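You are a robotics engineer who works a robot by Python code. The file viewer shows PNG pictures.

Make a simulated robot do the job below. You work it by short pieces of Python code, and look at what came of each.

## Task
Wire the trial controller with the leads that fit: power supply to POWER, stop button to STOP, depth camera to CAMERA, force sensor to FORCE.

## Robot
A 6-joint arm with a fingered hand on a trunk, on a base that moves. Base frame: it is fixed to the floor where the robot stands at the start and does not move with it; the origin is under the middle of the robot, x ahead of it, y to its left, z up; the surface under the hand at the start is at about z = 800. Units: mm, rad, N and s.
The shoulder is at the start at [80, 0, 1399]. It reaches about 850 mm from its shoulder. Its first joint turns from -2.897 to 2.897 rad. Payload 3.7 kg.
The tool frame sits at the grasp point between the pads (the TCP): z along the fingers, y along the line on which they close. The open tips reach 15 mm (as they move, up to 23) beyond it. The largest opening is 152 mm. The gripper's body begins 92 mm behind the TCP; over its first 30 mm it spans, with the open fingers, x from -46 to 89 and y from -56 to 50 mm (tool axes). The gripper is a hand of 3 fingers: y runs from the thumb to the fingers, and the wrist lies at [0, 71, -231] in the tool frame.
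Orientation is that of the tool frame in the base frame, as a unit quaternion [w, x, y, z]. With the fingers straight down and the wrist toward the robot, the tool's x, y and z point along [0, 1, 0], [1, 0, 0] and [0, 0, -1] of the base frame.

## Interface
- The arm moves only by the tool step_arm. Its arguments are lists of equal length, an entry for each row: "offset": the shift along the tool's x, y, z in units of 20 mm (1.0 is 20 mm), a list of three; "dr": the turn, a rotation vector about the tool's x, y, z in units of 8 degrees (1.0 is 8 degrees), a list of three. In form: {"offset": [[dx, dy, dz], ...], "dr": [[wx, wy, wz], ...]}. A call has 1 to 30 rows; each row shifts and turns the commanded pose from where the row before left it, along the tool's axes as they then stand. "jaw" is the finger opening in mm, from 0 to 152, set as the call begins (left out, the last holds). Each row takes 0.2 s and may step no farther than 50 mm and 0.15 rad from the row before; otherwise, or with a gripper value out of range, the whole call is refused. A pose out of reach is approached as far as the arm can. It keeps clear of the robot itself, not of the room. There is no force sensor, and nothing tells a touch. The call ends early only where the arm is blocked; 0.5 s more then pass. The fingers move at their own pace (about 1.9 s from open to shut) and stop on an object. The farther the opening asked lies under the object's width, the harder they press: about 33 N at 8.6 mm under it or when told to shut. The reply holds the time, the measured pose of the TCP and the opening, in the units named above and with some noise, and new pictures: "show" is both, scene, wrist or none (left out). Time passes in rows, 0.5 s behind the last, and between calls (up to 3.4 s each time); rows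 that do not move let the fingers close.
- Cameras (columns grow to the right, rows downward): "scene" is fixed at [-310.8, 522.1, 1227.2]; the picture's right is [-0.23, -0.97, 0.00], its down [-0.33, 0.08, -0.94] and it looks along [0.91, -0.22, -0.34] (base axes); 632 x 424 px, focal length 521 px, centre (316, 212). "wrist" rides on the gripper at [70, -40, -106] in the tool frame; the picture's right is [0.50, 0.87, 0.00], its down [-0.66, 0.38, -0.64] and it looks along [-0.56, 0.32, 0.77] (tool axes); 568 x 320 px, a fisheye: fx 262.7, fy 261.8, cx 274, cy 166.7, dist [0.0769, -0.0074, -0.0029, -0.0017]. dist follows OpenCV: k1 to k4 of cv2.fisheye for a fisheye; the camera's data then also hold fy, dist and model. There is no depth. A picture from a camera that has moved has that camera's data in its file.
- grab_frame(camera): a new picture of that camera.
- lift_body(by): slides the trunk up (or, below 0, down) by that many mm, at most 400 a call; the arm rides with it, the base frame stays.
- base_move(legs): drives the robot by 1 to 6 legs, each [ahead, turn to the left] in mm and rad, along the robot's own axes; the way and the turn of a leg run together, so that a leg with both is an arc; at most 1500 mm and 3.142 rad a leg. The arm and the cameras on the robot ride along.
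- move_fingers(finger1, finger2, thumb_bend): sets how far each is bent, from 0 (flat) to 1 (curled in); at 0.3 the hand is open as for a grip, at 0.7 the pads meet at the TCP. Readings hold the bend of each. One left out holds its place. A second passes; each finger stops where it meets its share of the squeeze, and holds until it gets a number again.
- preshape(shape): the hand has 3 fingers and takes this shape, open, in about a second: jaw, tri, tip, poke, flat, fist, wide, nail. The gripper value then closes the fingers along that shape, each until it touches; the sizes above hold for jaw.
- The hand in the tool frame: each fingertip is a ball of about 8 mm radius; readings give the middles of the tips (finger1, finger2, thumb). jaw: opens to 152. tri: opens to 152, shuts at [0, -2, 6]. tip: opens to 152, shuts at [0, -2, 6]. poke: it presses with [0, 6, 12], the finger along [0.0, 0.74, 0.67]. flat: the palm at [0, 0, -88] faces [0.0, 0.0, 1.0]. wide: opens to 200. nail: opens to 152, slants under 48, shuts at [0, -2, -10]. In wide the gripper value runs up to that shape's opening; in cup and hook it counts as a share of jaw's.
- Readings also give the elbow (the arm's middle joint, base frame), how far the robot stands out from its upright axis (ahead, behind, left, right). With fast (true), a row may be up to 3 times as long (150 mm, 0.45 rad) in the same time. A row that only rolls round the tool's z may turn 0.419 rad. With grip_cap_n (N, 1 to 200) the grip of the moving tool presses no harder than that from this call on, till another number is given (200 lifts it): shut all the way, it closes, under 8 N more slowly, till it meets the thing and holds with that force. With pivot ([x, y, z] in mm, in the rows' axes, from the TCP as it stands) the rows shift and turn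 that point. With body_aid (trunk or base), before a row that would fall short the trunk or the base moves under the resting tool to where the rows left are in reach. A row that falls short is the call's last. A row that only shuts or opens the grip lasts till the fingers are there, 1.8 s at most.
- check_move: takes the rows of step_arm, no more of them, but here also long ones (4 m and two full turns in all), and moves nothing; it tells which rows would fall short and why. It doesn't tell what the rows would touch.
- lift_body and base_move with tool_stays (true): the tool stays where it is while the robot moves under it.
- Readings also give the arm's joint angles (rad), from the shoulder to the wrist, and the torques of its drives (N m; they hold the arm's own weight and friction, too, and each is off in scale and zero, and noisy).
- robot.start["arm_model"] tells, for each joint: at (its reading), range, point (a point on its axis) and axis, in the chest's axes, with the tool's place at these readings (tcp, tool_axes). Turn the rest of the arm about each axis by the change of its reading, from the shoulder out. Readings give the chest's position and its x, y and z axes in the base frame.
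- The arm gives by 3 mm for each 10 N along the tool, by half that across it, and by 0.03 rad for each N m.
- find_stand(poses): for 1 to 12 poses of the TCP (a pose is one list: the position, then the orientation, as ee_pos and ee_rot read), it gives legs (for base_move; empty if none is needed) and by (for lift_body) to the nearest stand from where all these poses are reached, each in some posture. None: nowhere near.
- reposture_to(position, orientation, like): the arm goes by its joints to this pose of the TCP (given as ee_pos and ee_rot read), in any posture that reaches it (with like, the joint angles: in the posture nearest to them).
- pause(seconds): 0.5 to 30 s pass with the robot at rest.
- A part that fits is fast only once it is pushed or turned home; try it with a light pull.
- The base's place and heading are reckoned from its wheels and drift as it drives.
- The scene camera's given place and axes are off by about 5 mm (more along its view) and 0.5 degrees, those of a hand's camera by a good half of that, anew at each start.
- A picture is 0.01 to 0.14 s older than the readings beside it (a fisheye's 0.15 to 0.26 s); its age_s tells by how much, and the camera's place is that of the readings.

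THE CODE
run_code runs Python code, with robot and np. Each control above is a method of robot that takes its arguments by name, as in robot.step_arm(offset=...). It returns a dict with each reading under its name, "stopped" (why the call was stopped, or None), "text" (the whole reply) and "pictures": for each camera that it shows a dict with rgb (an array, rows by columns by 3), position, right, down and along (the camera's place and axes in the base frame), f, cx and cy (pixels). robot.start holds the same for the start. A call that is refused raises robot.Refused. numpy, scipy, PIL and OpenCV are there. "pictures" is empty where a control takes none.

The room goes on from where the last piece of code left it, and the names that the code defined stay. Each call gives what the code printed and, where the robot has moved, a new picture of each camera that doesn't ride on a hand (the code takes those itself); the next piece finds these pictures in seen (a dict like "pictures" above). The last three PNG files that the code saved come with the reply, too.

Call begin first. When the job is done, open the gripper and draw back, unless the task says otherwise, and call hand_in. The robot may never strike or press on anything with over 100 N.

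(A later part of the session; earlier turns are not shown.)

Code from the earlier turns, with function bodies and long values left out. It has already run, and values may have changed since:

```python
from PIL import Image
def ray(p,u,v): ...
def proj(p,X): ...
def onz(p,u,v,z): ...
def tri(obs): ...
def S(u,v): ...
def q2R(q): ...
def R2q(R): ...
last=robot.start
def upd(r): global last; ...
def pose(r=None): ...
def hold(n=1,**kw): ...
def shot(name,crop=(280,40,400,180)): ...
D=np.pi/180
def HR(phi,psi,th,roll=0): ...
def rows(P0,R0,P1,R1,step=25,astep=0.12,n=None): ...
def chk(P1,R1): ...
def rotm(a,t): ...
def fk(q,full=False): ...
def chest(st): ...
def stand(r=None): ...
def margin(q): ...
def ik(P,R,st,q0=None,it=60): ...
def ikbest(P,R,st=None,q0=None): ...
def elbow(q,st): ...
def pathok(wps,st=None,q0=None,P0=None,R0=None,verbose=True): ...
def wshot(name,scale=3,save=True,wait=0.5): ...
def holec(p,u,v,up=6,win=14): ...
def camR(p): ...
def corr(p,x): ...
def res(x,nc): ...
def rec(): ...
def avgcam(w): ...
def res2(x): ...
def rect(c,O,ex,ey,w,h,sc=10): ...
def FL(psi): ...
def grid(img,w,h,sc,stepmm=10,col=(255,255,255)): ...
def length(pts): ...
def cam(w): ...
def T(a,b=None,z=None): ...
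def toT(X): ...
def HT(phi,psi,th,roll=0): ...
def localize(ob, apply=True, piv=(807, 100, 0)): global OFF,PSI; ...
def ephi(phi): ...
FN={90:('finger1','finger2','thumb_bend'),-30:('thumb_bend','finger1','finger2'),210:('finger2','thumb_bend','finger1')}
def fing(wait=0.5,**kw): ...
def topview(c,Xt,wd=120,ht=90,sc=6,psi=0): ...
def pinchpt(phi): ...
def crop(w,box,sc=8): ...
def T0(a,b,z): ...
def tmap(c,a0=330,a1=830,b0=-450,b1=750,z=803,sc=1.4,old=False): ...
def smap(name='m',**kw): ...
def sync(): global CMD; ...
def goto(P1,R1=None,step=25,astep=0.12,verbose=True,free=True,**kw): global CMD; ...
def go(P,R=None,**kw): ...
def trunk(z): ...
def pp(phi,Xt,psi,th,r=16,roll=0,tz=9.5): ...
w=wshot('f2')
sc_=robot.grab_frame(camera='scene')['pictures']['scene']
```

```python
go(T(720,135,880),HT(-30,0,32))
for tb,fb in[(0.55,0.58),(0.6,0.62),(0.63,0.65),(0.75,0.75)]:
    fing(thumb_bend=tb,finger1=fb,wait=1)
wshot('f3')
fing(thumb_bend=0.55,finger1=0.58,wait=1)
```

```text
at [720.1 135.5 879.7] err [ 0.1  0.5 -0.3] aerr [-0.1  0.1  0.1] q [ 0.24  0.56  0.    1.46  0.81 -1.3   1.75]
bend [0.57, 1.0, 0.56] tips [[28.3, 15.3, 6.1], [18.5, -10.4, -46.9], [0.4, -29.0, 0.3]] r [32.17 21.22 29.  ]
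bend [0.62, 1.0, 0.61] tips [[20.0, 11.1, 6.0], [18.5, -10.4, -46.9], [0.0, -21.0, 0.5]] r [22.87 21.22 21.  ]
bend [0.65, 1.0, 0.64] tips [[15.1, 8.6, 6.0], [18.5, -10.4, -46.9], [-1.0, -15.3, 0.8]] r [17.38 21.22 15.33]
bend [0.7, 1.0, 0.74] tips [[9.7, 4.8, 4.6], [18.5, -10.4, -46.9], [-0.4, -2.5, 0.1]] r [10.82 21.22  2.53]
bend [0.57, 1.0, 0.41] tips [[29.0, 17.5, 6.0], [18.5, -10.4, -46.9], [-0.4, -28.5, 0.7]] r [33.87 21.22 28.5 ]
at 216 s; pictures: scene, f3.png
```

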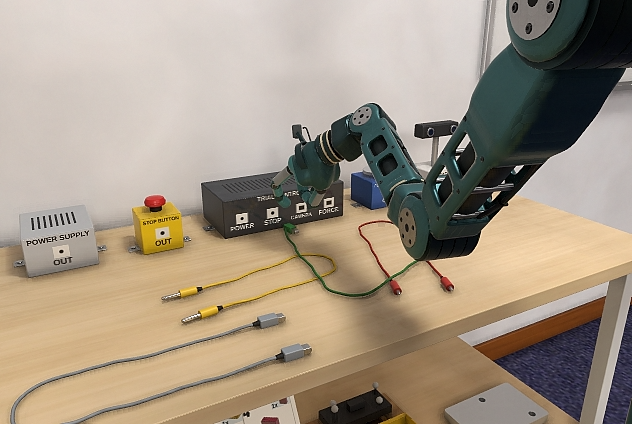

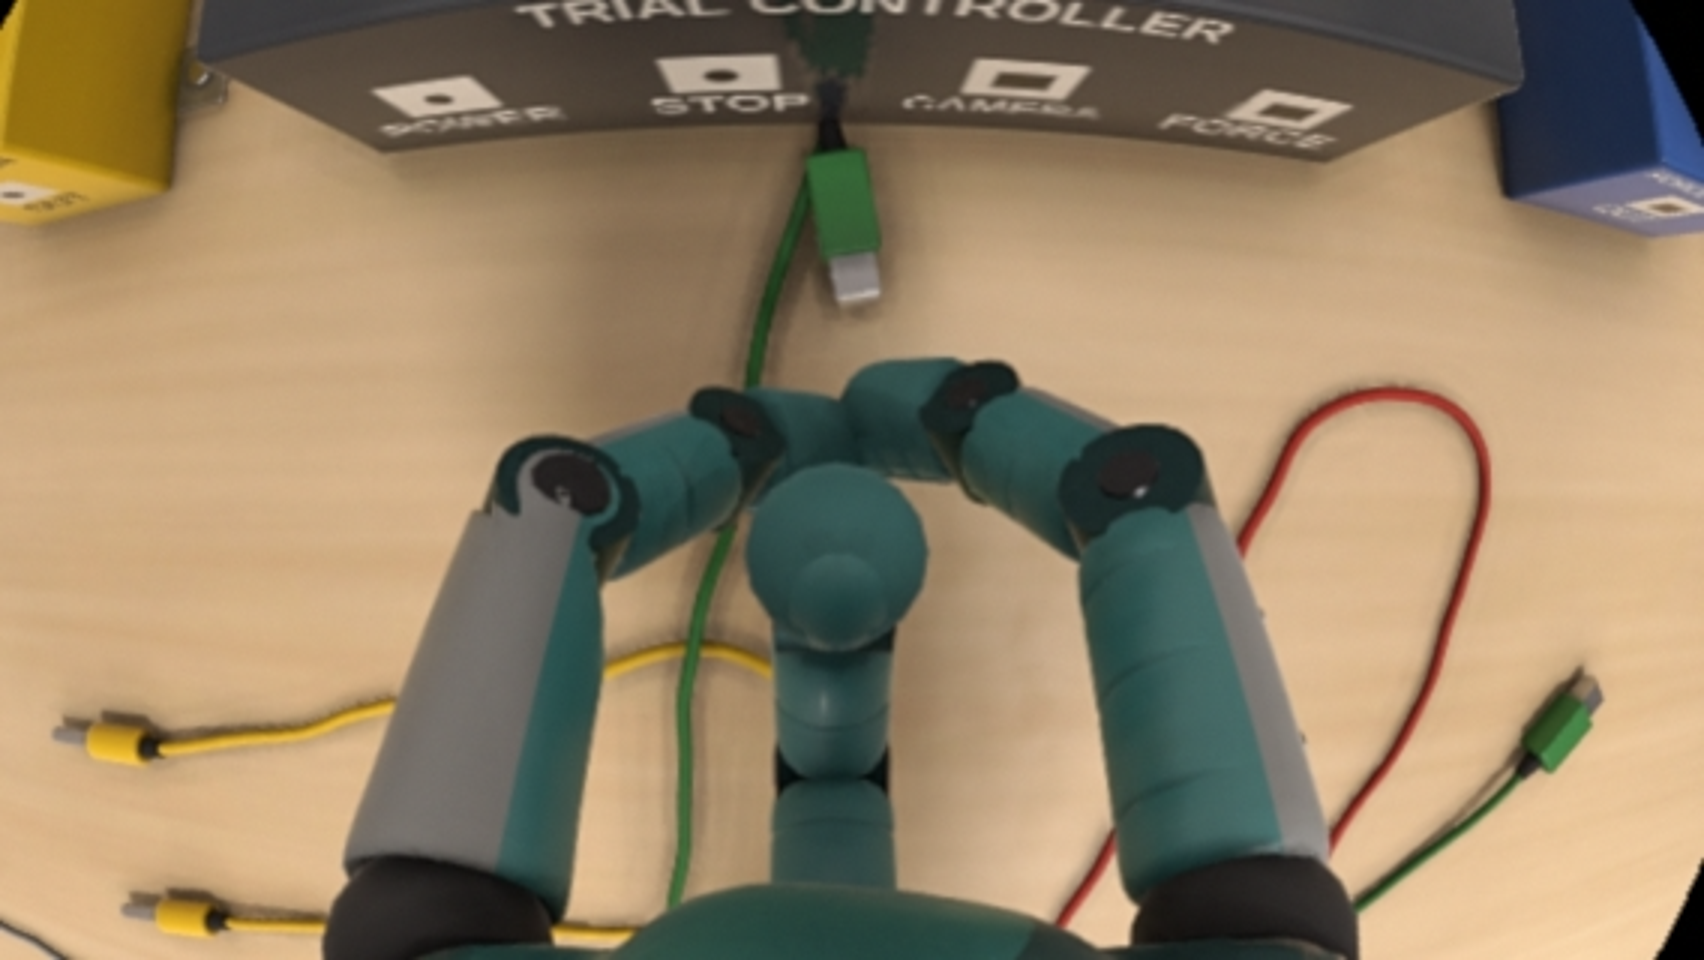

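```python
def pframe(phi):
    e=ephi(phi); ez=np.array([0,0,1.]); er=np.cross(ez,e)
    k={90:0,-30:10.2,210:-10.2}[phi]*D
    er2=np.cos(k)*er+np.sin(k)*ez
    return np.stack([e,er2,np.cross(e,er2)],1)
def pp(phi,Xt,psi,th,r=16,roll=0,tz=None):
    if tz is None: tz=9.5 if phi==90 else 6.5
    if phi in FN: R=HT(0,psi,th,roll)@pframe(phi).T
    else: R=HT(phi,psi,th,roll)
    return T(Xt)-R@(ephi(phi)*r/2+np.array([0,0,tz])),R
def tipsT():
    P,R=pose(); return np.array([toT(P+R@np.array(t)) for t in last['fingertips']]).round(1)
fing(thumb_bend=0.58,finger1=0.61)
pathok([pp(-30,(779,130.5,840),9,32),pp(-30,(779,130.5,811.5),9,32),pp(-30,(680,100,830),9,32),pp(-30,(660,60,830),60,32),pp(-30,(660,60,811),90,32)])
go(*pp(-30,(779,130.5,835),9,32));print(tipsT());w=wshot('f4');tmap(cam(w),720,830,70,190,812,8).save('m.png')
```

```text
bend [0.61, 1.0, 0.59] tips [[21.2, 12.9, 5.7], [18.5, -10.4, -46.9], [-0.1, -25.5, 1.1]] r [24.82 21.22 25.5 ]
  q [ 0.19  0.69  0.    1.09  0.77 -1.14  1.49] worst 0.0 margin 0.74 jump 0.11 elbow [ 359.  135. 1003.] min 979
  q [ 0.19  0.69  0.    0.99  0.81 -1.07  1.41] worst 0.0 margin 0.74 jump 0.11 elbow [ 358.  136. 1003.] min 979
  q [ 0.31  0.4   0.    1.58  0.78 -1.36  1.55] worst 0.0 margin 0.65 jump 0.11 elbow [276. 132. 943.] min 943
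  q [ 0.53  0.89  0.    0.65  0.91 -1.98  0.55] worst 0.1 margin 0.03 jump 0.14 elbow [ 367.   37. 1056.] min 943
  q [ 0.48  1.18  0.    0.04  0.54 -1.9  -0.07] worst 49.9 margin 0.0 jump 0.25 elbow [ 411.   31. 1146.] min 943
at [769.7 129.5 833.4] err [ 1.  -0.5 -2.8] aerr [0.  0.  0.2] q [ 0.19  0.7   0.    1.06  0.78 -1.13  1.47]
[[784.2 109.1 838.2]
 [762.1 136.4 883.8]
 [779.5 153.  835.9]]
at 219 s; pictures: scene, f4.png, m.png
```

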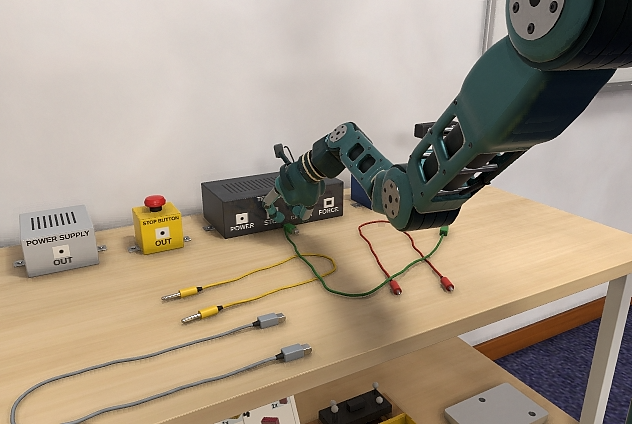

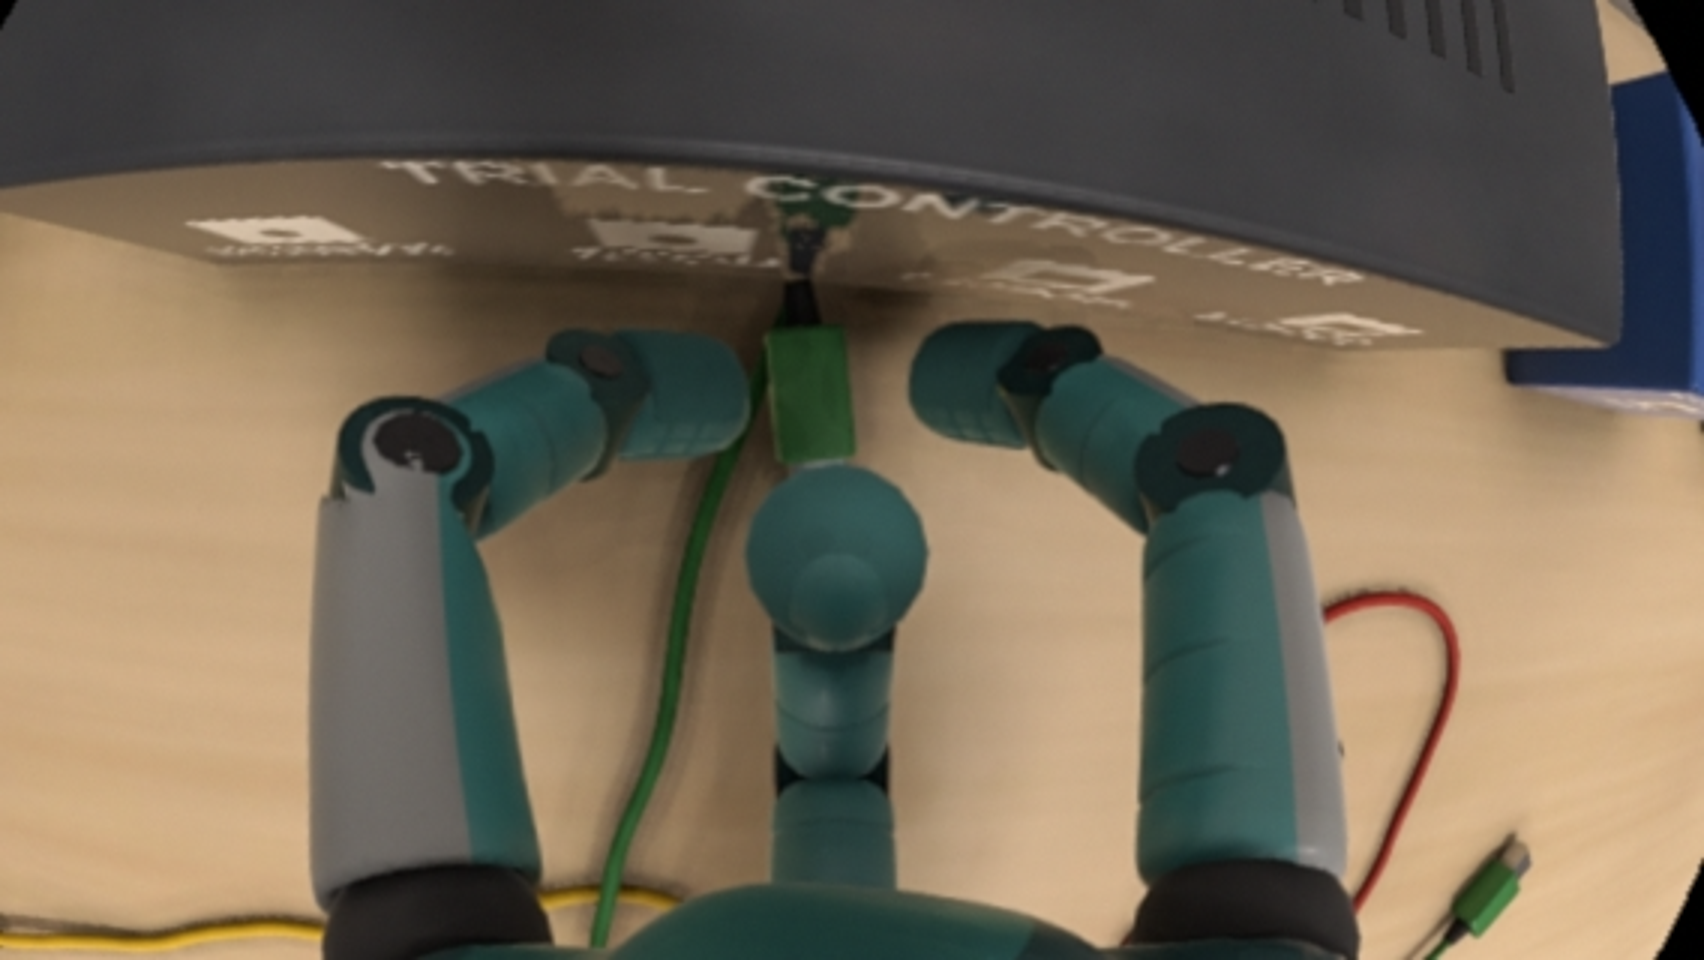

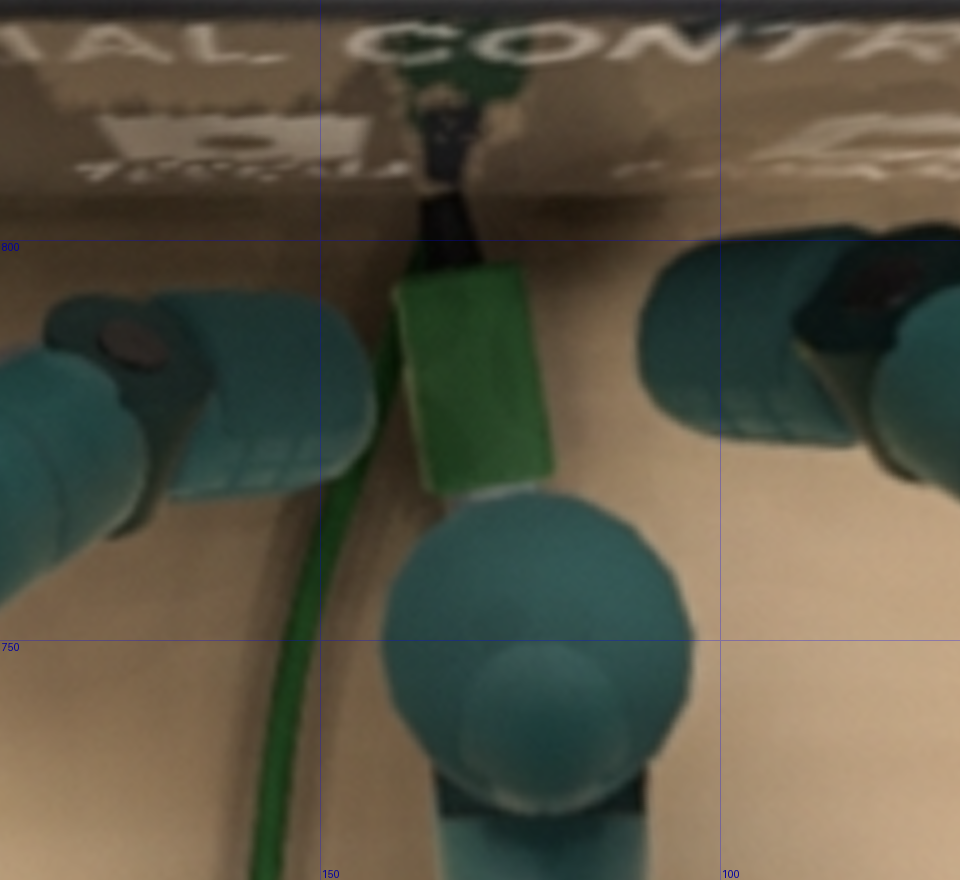

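```python
go(*pp(-30,(779,130.3,812),9,32),step=5,free=False);print(tipsT(),last['joint torques'])
fing(thumb_bend=0.72,finger1=0.72);print(tipsT(),last['joint torques']);wshot('f5')
go(*pp(-30,(765,128,816),9,32),step=4,free=False);print(tipsT(),last['joint torques'])
go(*pp(-30,(735,123,820),9,32),step=5,free=False);print(tipsT(),last['joint torques']);wshot('f6')
```

```text
at [769.5 130.1 812.6] err [ 0.7  0.3 -0.6] aerr [ 0.2 -0.1  0.1] q [ 0.19  0.69  0.    0.98  0.81 -1.07  1.41]
[[783.9 109.7 817.4]
 [761.7 136.9 863. ]
 [779.3 153.5 815.1]] [-0.74, 20.28, 1.54, 7.59, 0.55, 0.34, -0.14]
bend [0.59, 1.0, 0.74] tips [[23.1, 12.2, 12.0], [18.5, -10.4, -46.9], [0.3, -2.0, 1.8]] r [26.12 21.22  2.02]
[[788.3 110.9 816.1]
 [760.8 138.8 865.8]
 [770.7 133.5 814.3]] [-0.48, 17.34, 1.48, 6.01, 0.21, -0.01, 0.05]
at [754.1 127.7 816.4] err [-0.6  0.1 -0.8] aerr [ 0.1 -0.1  0.2] q [ 0.2   0.64  0.    1.1   0.79 -1.12  1.45]
[[772.7 106.3 816.1]
 [746.3 134.5 866.8]
 [756.2 130.  814.9]] [-0.62, 19.84, 1.54, 7.84, 0.49, 0.22, -0.08]
at [724.  123.9 822. ] err [-0.7  1.3  0.8] aerr [ 0.1 -0.1  0.2] q [ 0.23  0.54  0.    1.3   0.77 -1.21  1.51]
[[742.6 102.6 821.7]
 [716.3 130.7 872.4]
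 [726.1 126.2 820.5]] [-0.77, 18.8, 1.63, 7.51, 0.57, 0.38, -0.2]
at 226 s; pictures: scene, f5.png, f6.png
```

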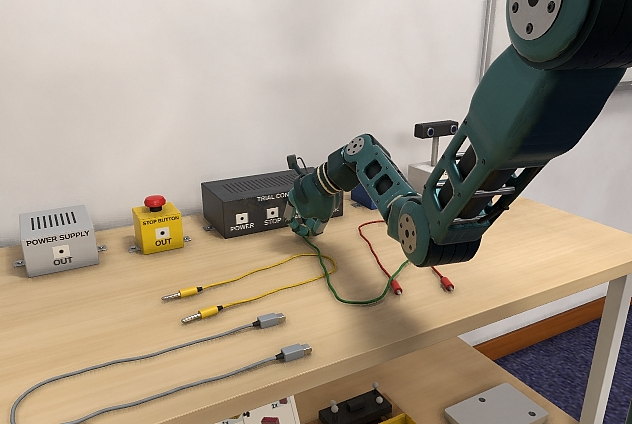

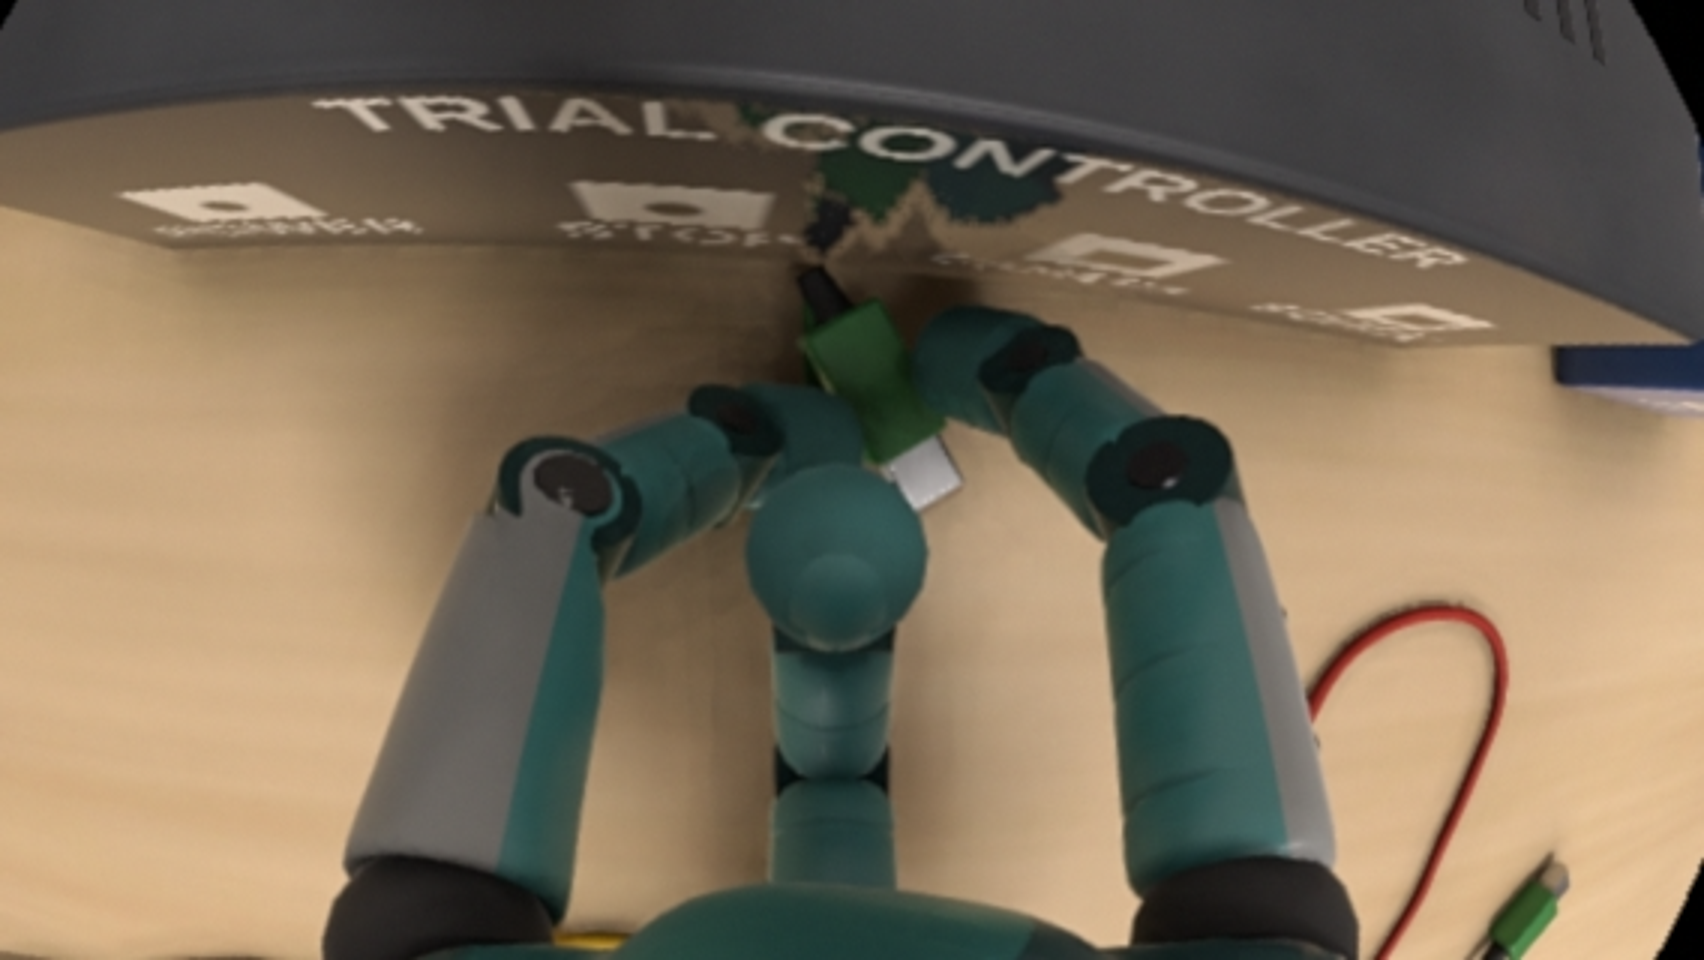

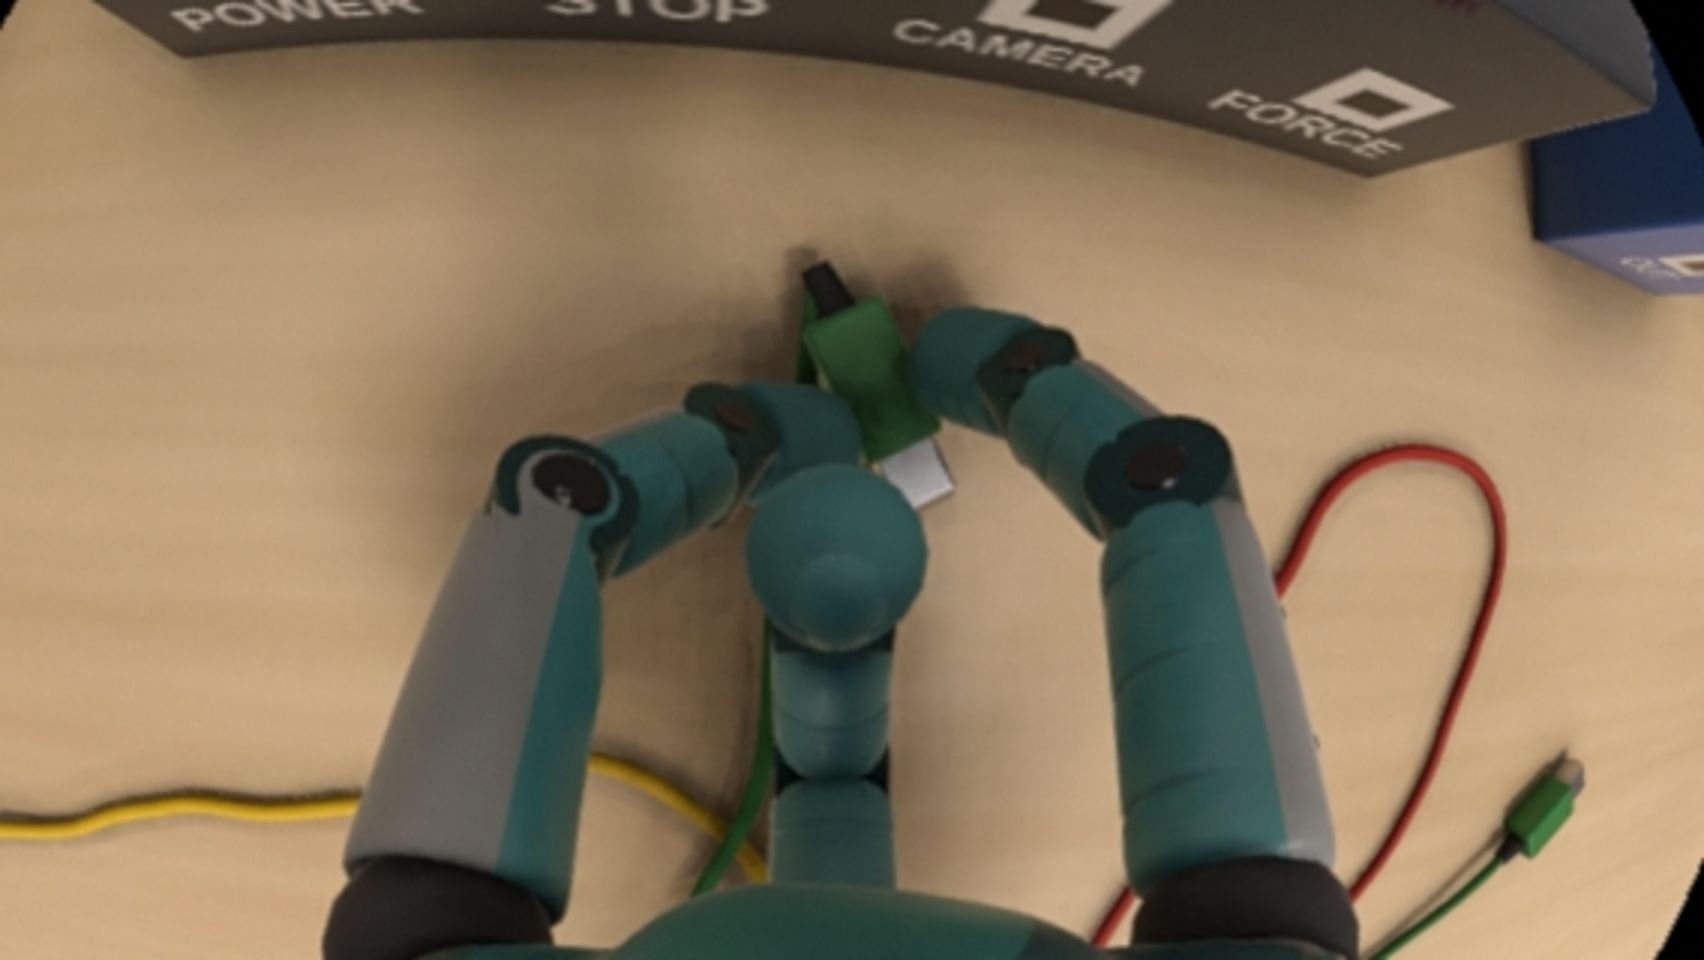

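```python
w_,m_,q_=pathok([pp(-30,(705,110,822),30,32),pp(-30,(690,105,822),60,32),pp(-30,(690,105,812),60,32)])
go(*pp(-30,(705,110,822),30,32),step=8,astep=0.06)
go(*pp(-30,(690,105,822),60,32),step=8,astep=0.06);wshot('f7')
```

```text
q [ 0.37  0.6   0.    1.21  0.96 -1.56  1.16] worst 0.0 margin 0.45 jump 0.07 elbow [324. 104. 980.] min 969
  q [ 0.43  0.96  0.    0.47  0.91 -1.83  0.52] worst 0.0 margin 0.17 jump 0.18 elbow [ 391.   57. 1077.] min 969
  q [ 0.43  1.03  0.    0.28  0.89 -1.76  0.42] worst 0.1 margin 0.17 jump 0.18 elbow [ 400.   53. 1097.] min 969
at [695.6 106.4 823.4] err [-0.   0.5  0.2] aerr [ 0.1 -0.1 -0.3] q [ 0.36  0.59  0.    1.22  0.96 -1.56  1.17]
  q [ 0.43  0.96  0.    0.47  0.91 -1.84  0.52] worst 0.0 margin 0.17 jump 0.18 elbow [ 391.   57. 1076.] min 986
Traceback (most recent call last):
  File "code43", line 4, in <module>
    go(*pp(-30,(690,105,822),60,32),step=8,astep=0.06);wshot('f7')
    ~~^^^^^^^^^^^^^^^^^^^^^^^^^^^^^^^^^^^^^^^^^^^^^^^^
  File "code34", line 27, in go
    pathok([(P,R)]); raise RuntimeError('not ok')
                     ^^^^^^^^^^^^^^^^^^^^^^^^^^^^
RuntimeError: not ok
at 228 s; pictures: scene
```

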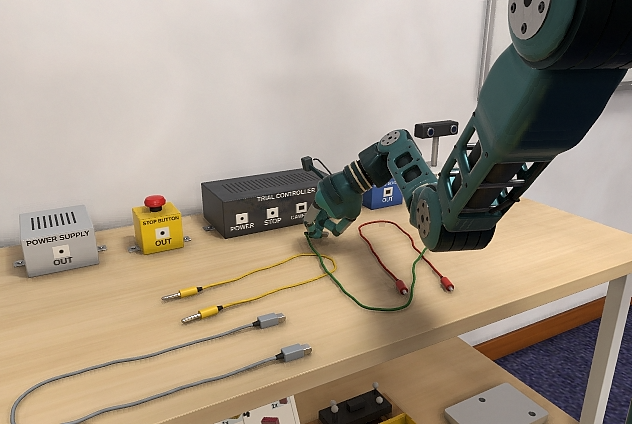

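```python
go(*pp(-30,(690,112,820),52,32),step=8,astep=0.06);wshot('f7')
go(*pp(-30,(690,112,813.5),52,32),step=4,free=False);print(tipsT(),last['joint torques'])
fing(thumb_bend=0.5,finger1=0.5);wshot('f8')
go(*pp(-30,(690,112,850),45,32),step=8)
go(*pp(-30,(700,110,880),10,32));w=wshot('f9')
```

```text
at [682.3 104.3 821.4] err [-0.5 -0.4  0.2] aerr [ 0.   0.2 -0.2] q [ 0.42  0.78  0.    0.85  0.98 -1.82  0.78]
at [682.8 105.5 817.8] err [-0.   0.8  3.1] aerr [ 0.1 -0.1 -0.2] q [ 0.42  0.78  0.    0.82  0.98 -1.81  0.76]
[[710.9 102.3 817.5]
 [672.4 105.3 868.2]
 [682.8 108.6 816.3]] [-0.28, 18.52, 1.65, 5.65, 0.23, -0.1, -0.02]
bend [0.5, 1.0, 0.41] tips [[39.9, 23.5, 6.5], [18.5, -10.4, -46.9], [0.4, -35.9, 0.2]] r [46.31 21.22 35.9 ]
at [682.4 106.8 851.8] err [0.4 1.2 0.6] aerr [-0.   0.2  0.1] q [ 0.41  0.7   0.    1.12  1.02 -1.82  1.01]
at [690.6 109.3 881.2] err [ 0.8 -0.1  0. ] aerr [ 0.2  0.1 -0.2] q [ 0.28  0.5   0.    1.61  0.76 -1.44  1.66]
at 237 s; pictures: scene, f7.png, f8.png, f9.png
```

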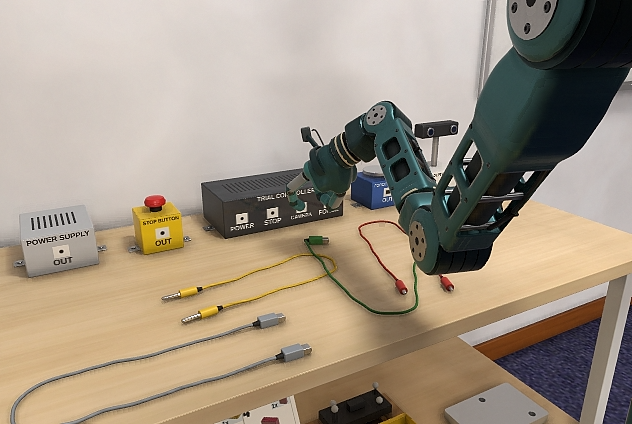

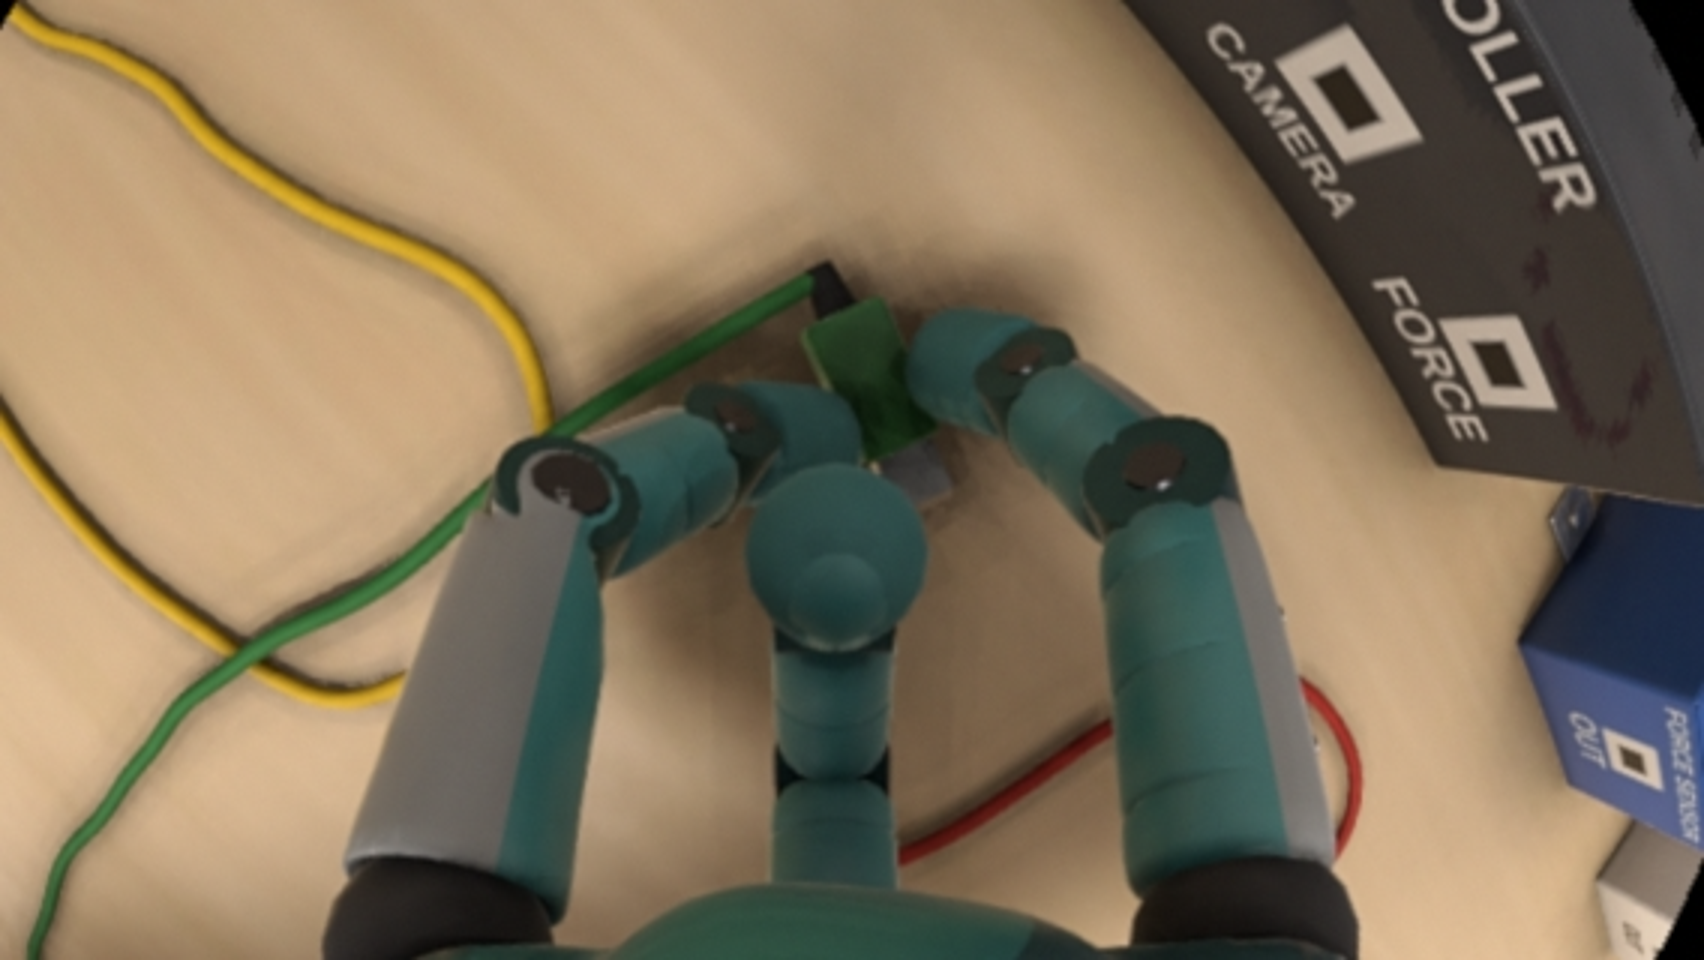

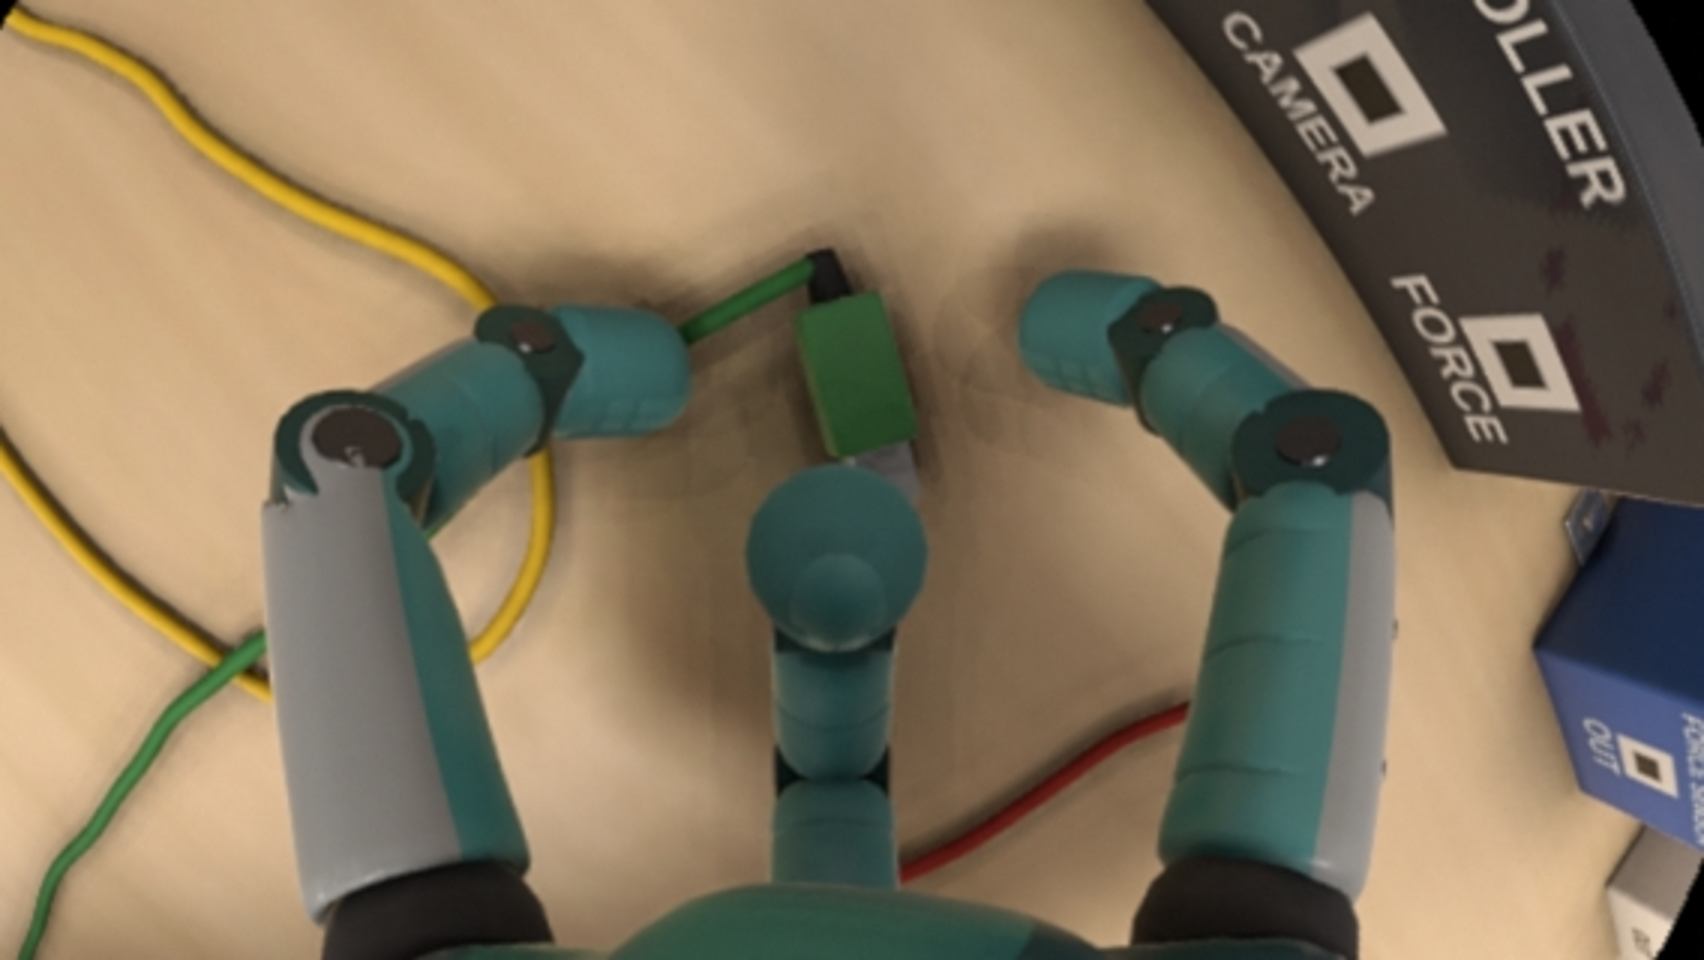

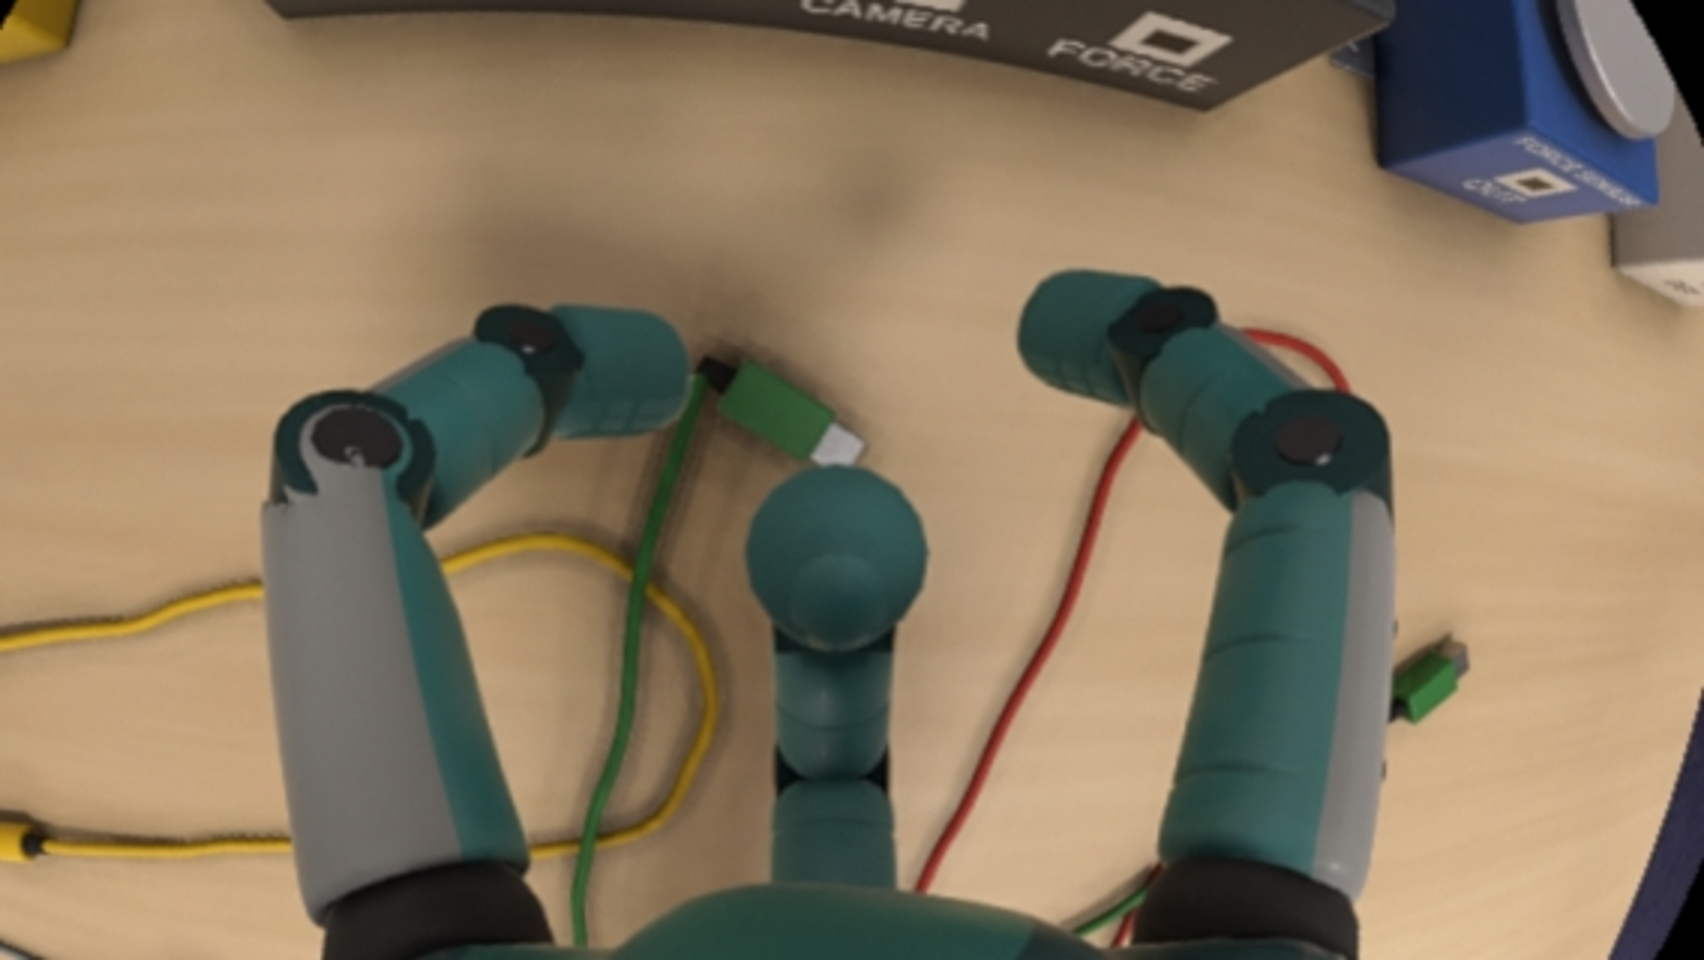

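```python
c=cam(w)
rear=toT(onz(c,*S(735,383),812.3));front=toT(onz(c,*S(821,440),812.3));print(rear,front,np.degrees(np.arctan2(*(front-rear)[1::-1])))
ctr=(rear+front)/2; h0=np.degrees(np.arctan2(*(front-rear)[1::-1]))
def dirv(h): return np.array([np.cos(h*D),np.sin(h*D),0])
hinge=ctr-23*dirv(h0)
fing(thumb_bend=0.45,finger1=0.69)
tip=np.array(last['fingertips'][0]); Rp=HT(-30,0,28)
def tipgo(Xt,**kw): return go(T(Xt)-Rp@tip,Rp,**kw)
def pusher(h,gap=0): 
    X=hinge+40*dirv(h)-(15+gap)*dirv(h+90); X[2]=811; return X
print(hinge,pusher(h0,5))
X=pusher(h0,5)
tipgo(X+[0,0,25]);tipgo(X,step=5,free=False);print(tipsT(),last['joint torques']);wshot('g0',save=False)
for h in np.arange(h0+15,-55,15): tipgo(pusher(h),step=5,verbose=False)
w=wshot('g1');print(tipsT())
```

```text
[705.23 124.58 812.3 ] [691.82 101.02 812.3 ] -119.64920025300931
bend [0.69, 1.0, 0.4] tips [[8.7, 5.1, 6.1], [18.5, -10.4, -46.9], [0.0, -47.0, 3.5]] r [10.08 21.22 47.  ]
[709.9  132.79 812.3 ] [672.73 107.92 811.  ]
at [665.1 115.3 838.3] err [-0.3 -1.4 -0.7] aerr [-0.2 -0.   0.2] q [ 0.31  0.43  0.    1.57  0.83 -1.38  1.74]
at [665.4 117.3 814.2] err [-0.1  0.6  0.2] aerr [-0.2 -0.1  0.3] q [ 0.3   0.41  0.    1.5   0.84 -1.32  1.68]
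[[672.7 108.5 811.2]
 [662.1 117.2 865.6]
 [687.5 158.1 822. ]] [-0.56, 15.57, 1.65, 7.2, 0.59, 0.34, -0.13]
[[716.6  90.3 811.3]
 [706.1  99.3 865.6]
 [732.  139.9 822. ]]
at 247 s; pictures: scene, g1.png
```

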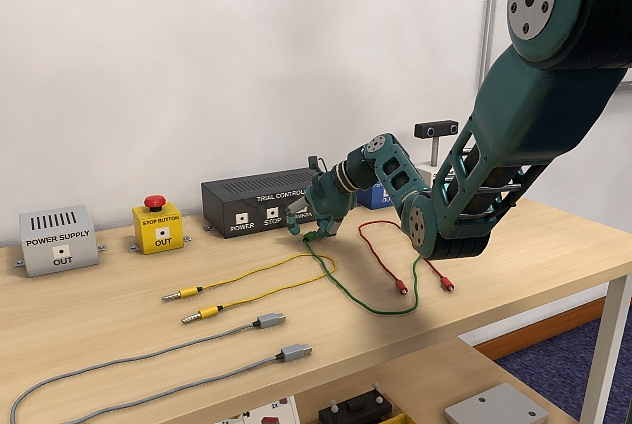

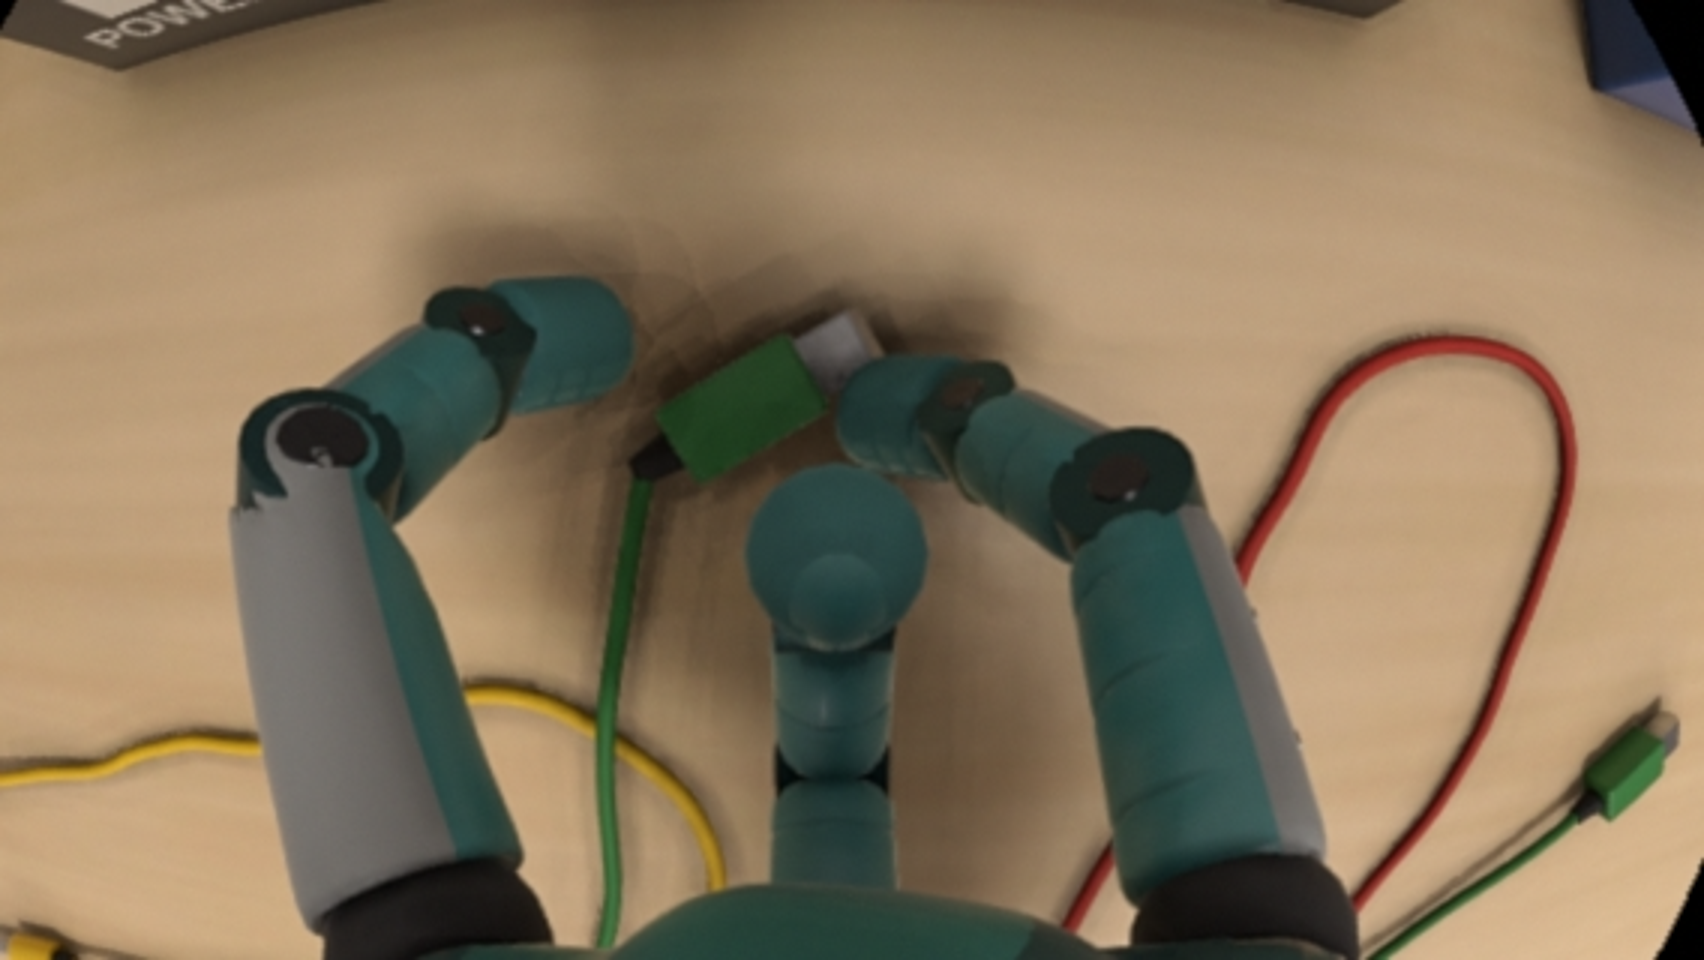

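```python
for h in [-45,-30,-15,-3]: tipgo(pusher(h),step=5,verbose=False)
tipgo(pusher(-3,5)+[0,0,25],step=8)
fing(thumb_bend=0.56,finger1=0.58)
go(*pp(-30,(730,132,840),0,33));w=wshot('g2');tmap(cam(w),680,780,80,190,812.3,9).save('m.png')
```

```text
at [740.5 121.2 840.5] err [-1.   1.7  1.5] aerr [-0.1 -0.1  0.1] q [ 0.25  0.66  0.    1.16  0.83 -1.23  1.64]
bend [0.57, 1.0, 0.58] tips [[27.7, 16.4, 5.6], [18.5, -10.4, -46.9], [0.0, -27.0, 0.7]] r [32.19 21.22 27.  ]
at [720.1 133.7 840.7] err [ 0.3  0.6 -0.3] aerr [-0.2  0.  -0.1] q [ 0.16  0.49  0.    1.45  0.6  -1.13  1.75]
at 255 s; pictures: scene, g2.png, m.png
```

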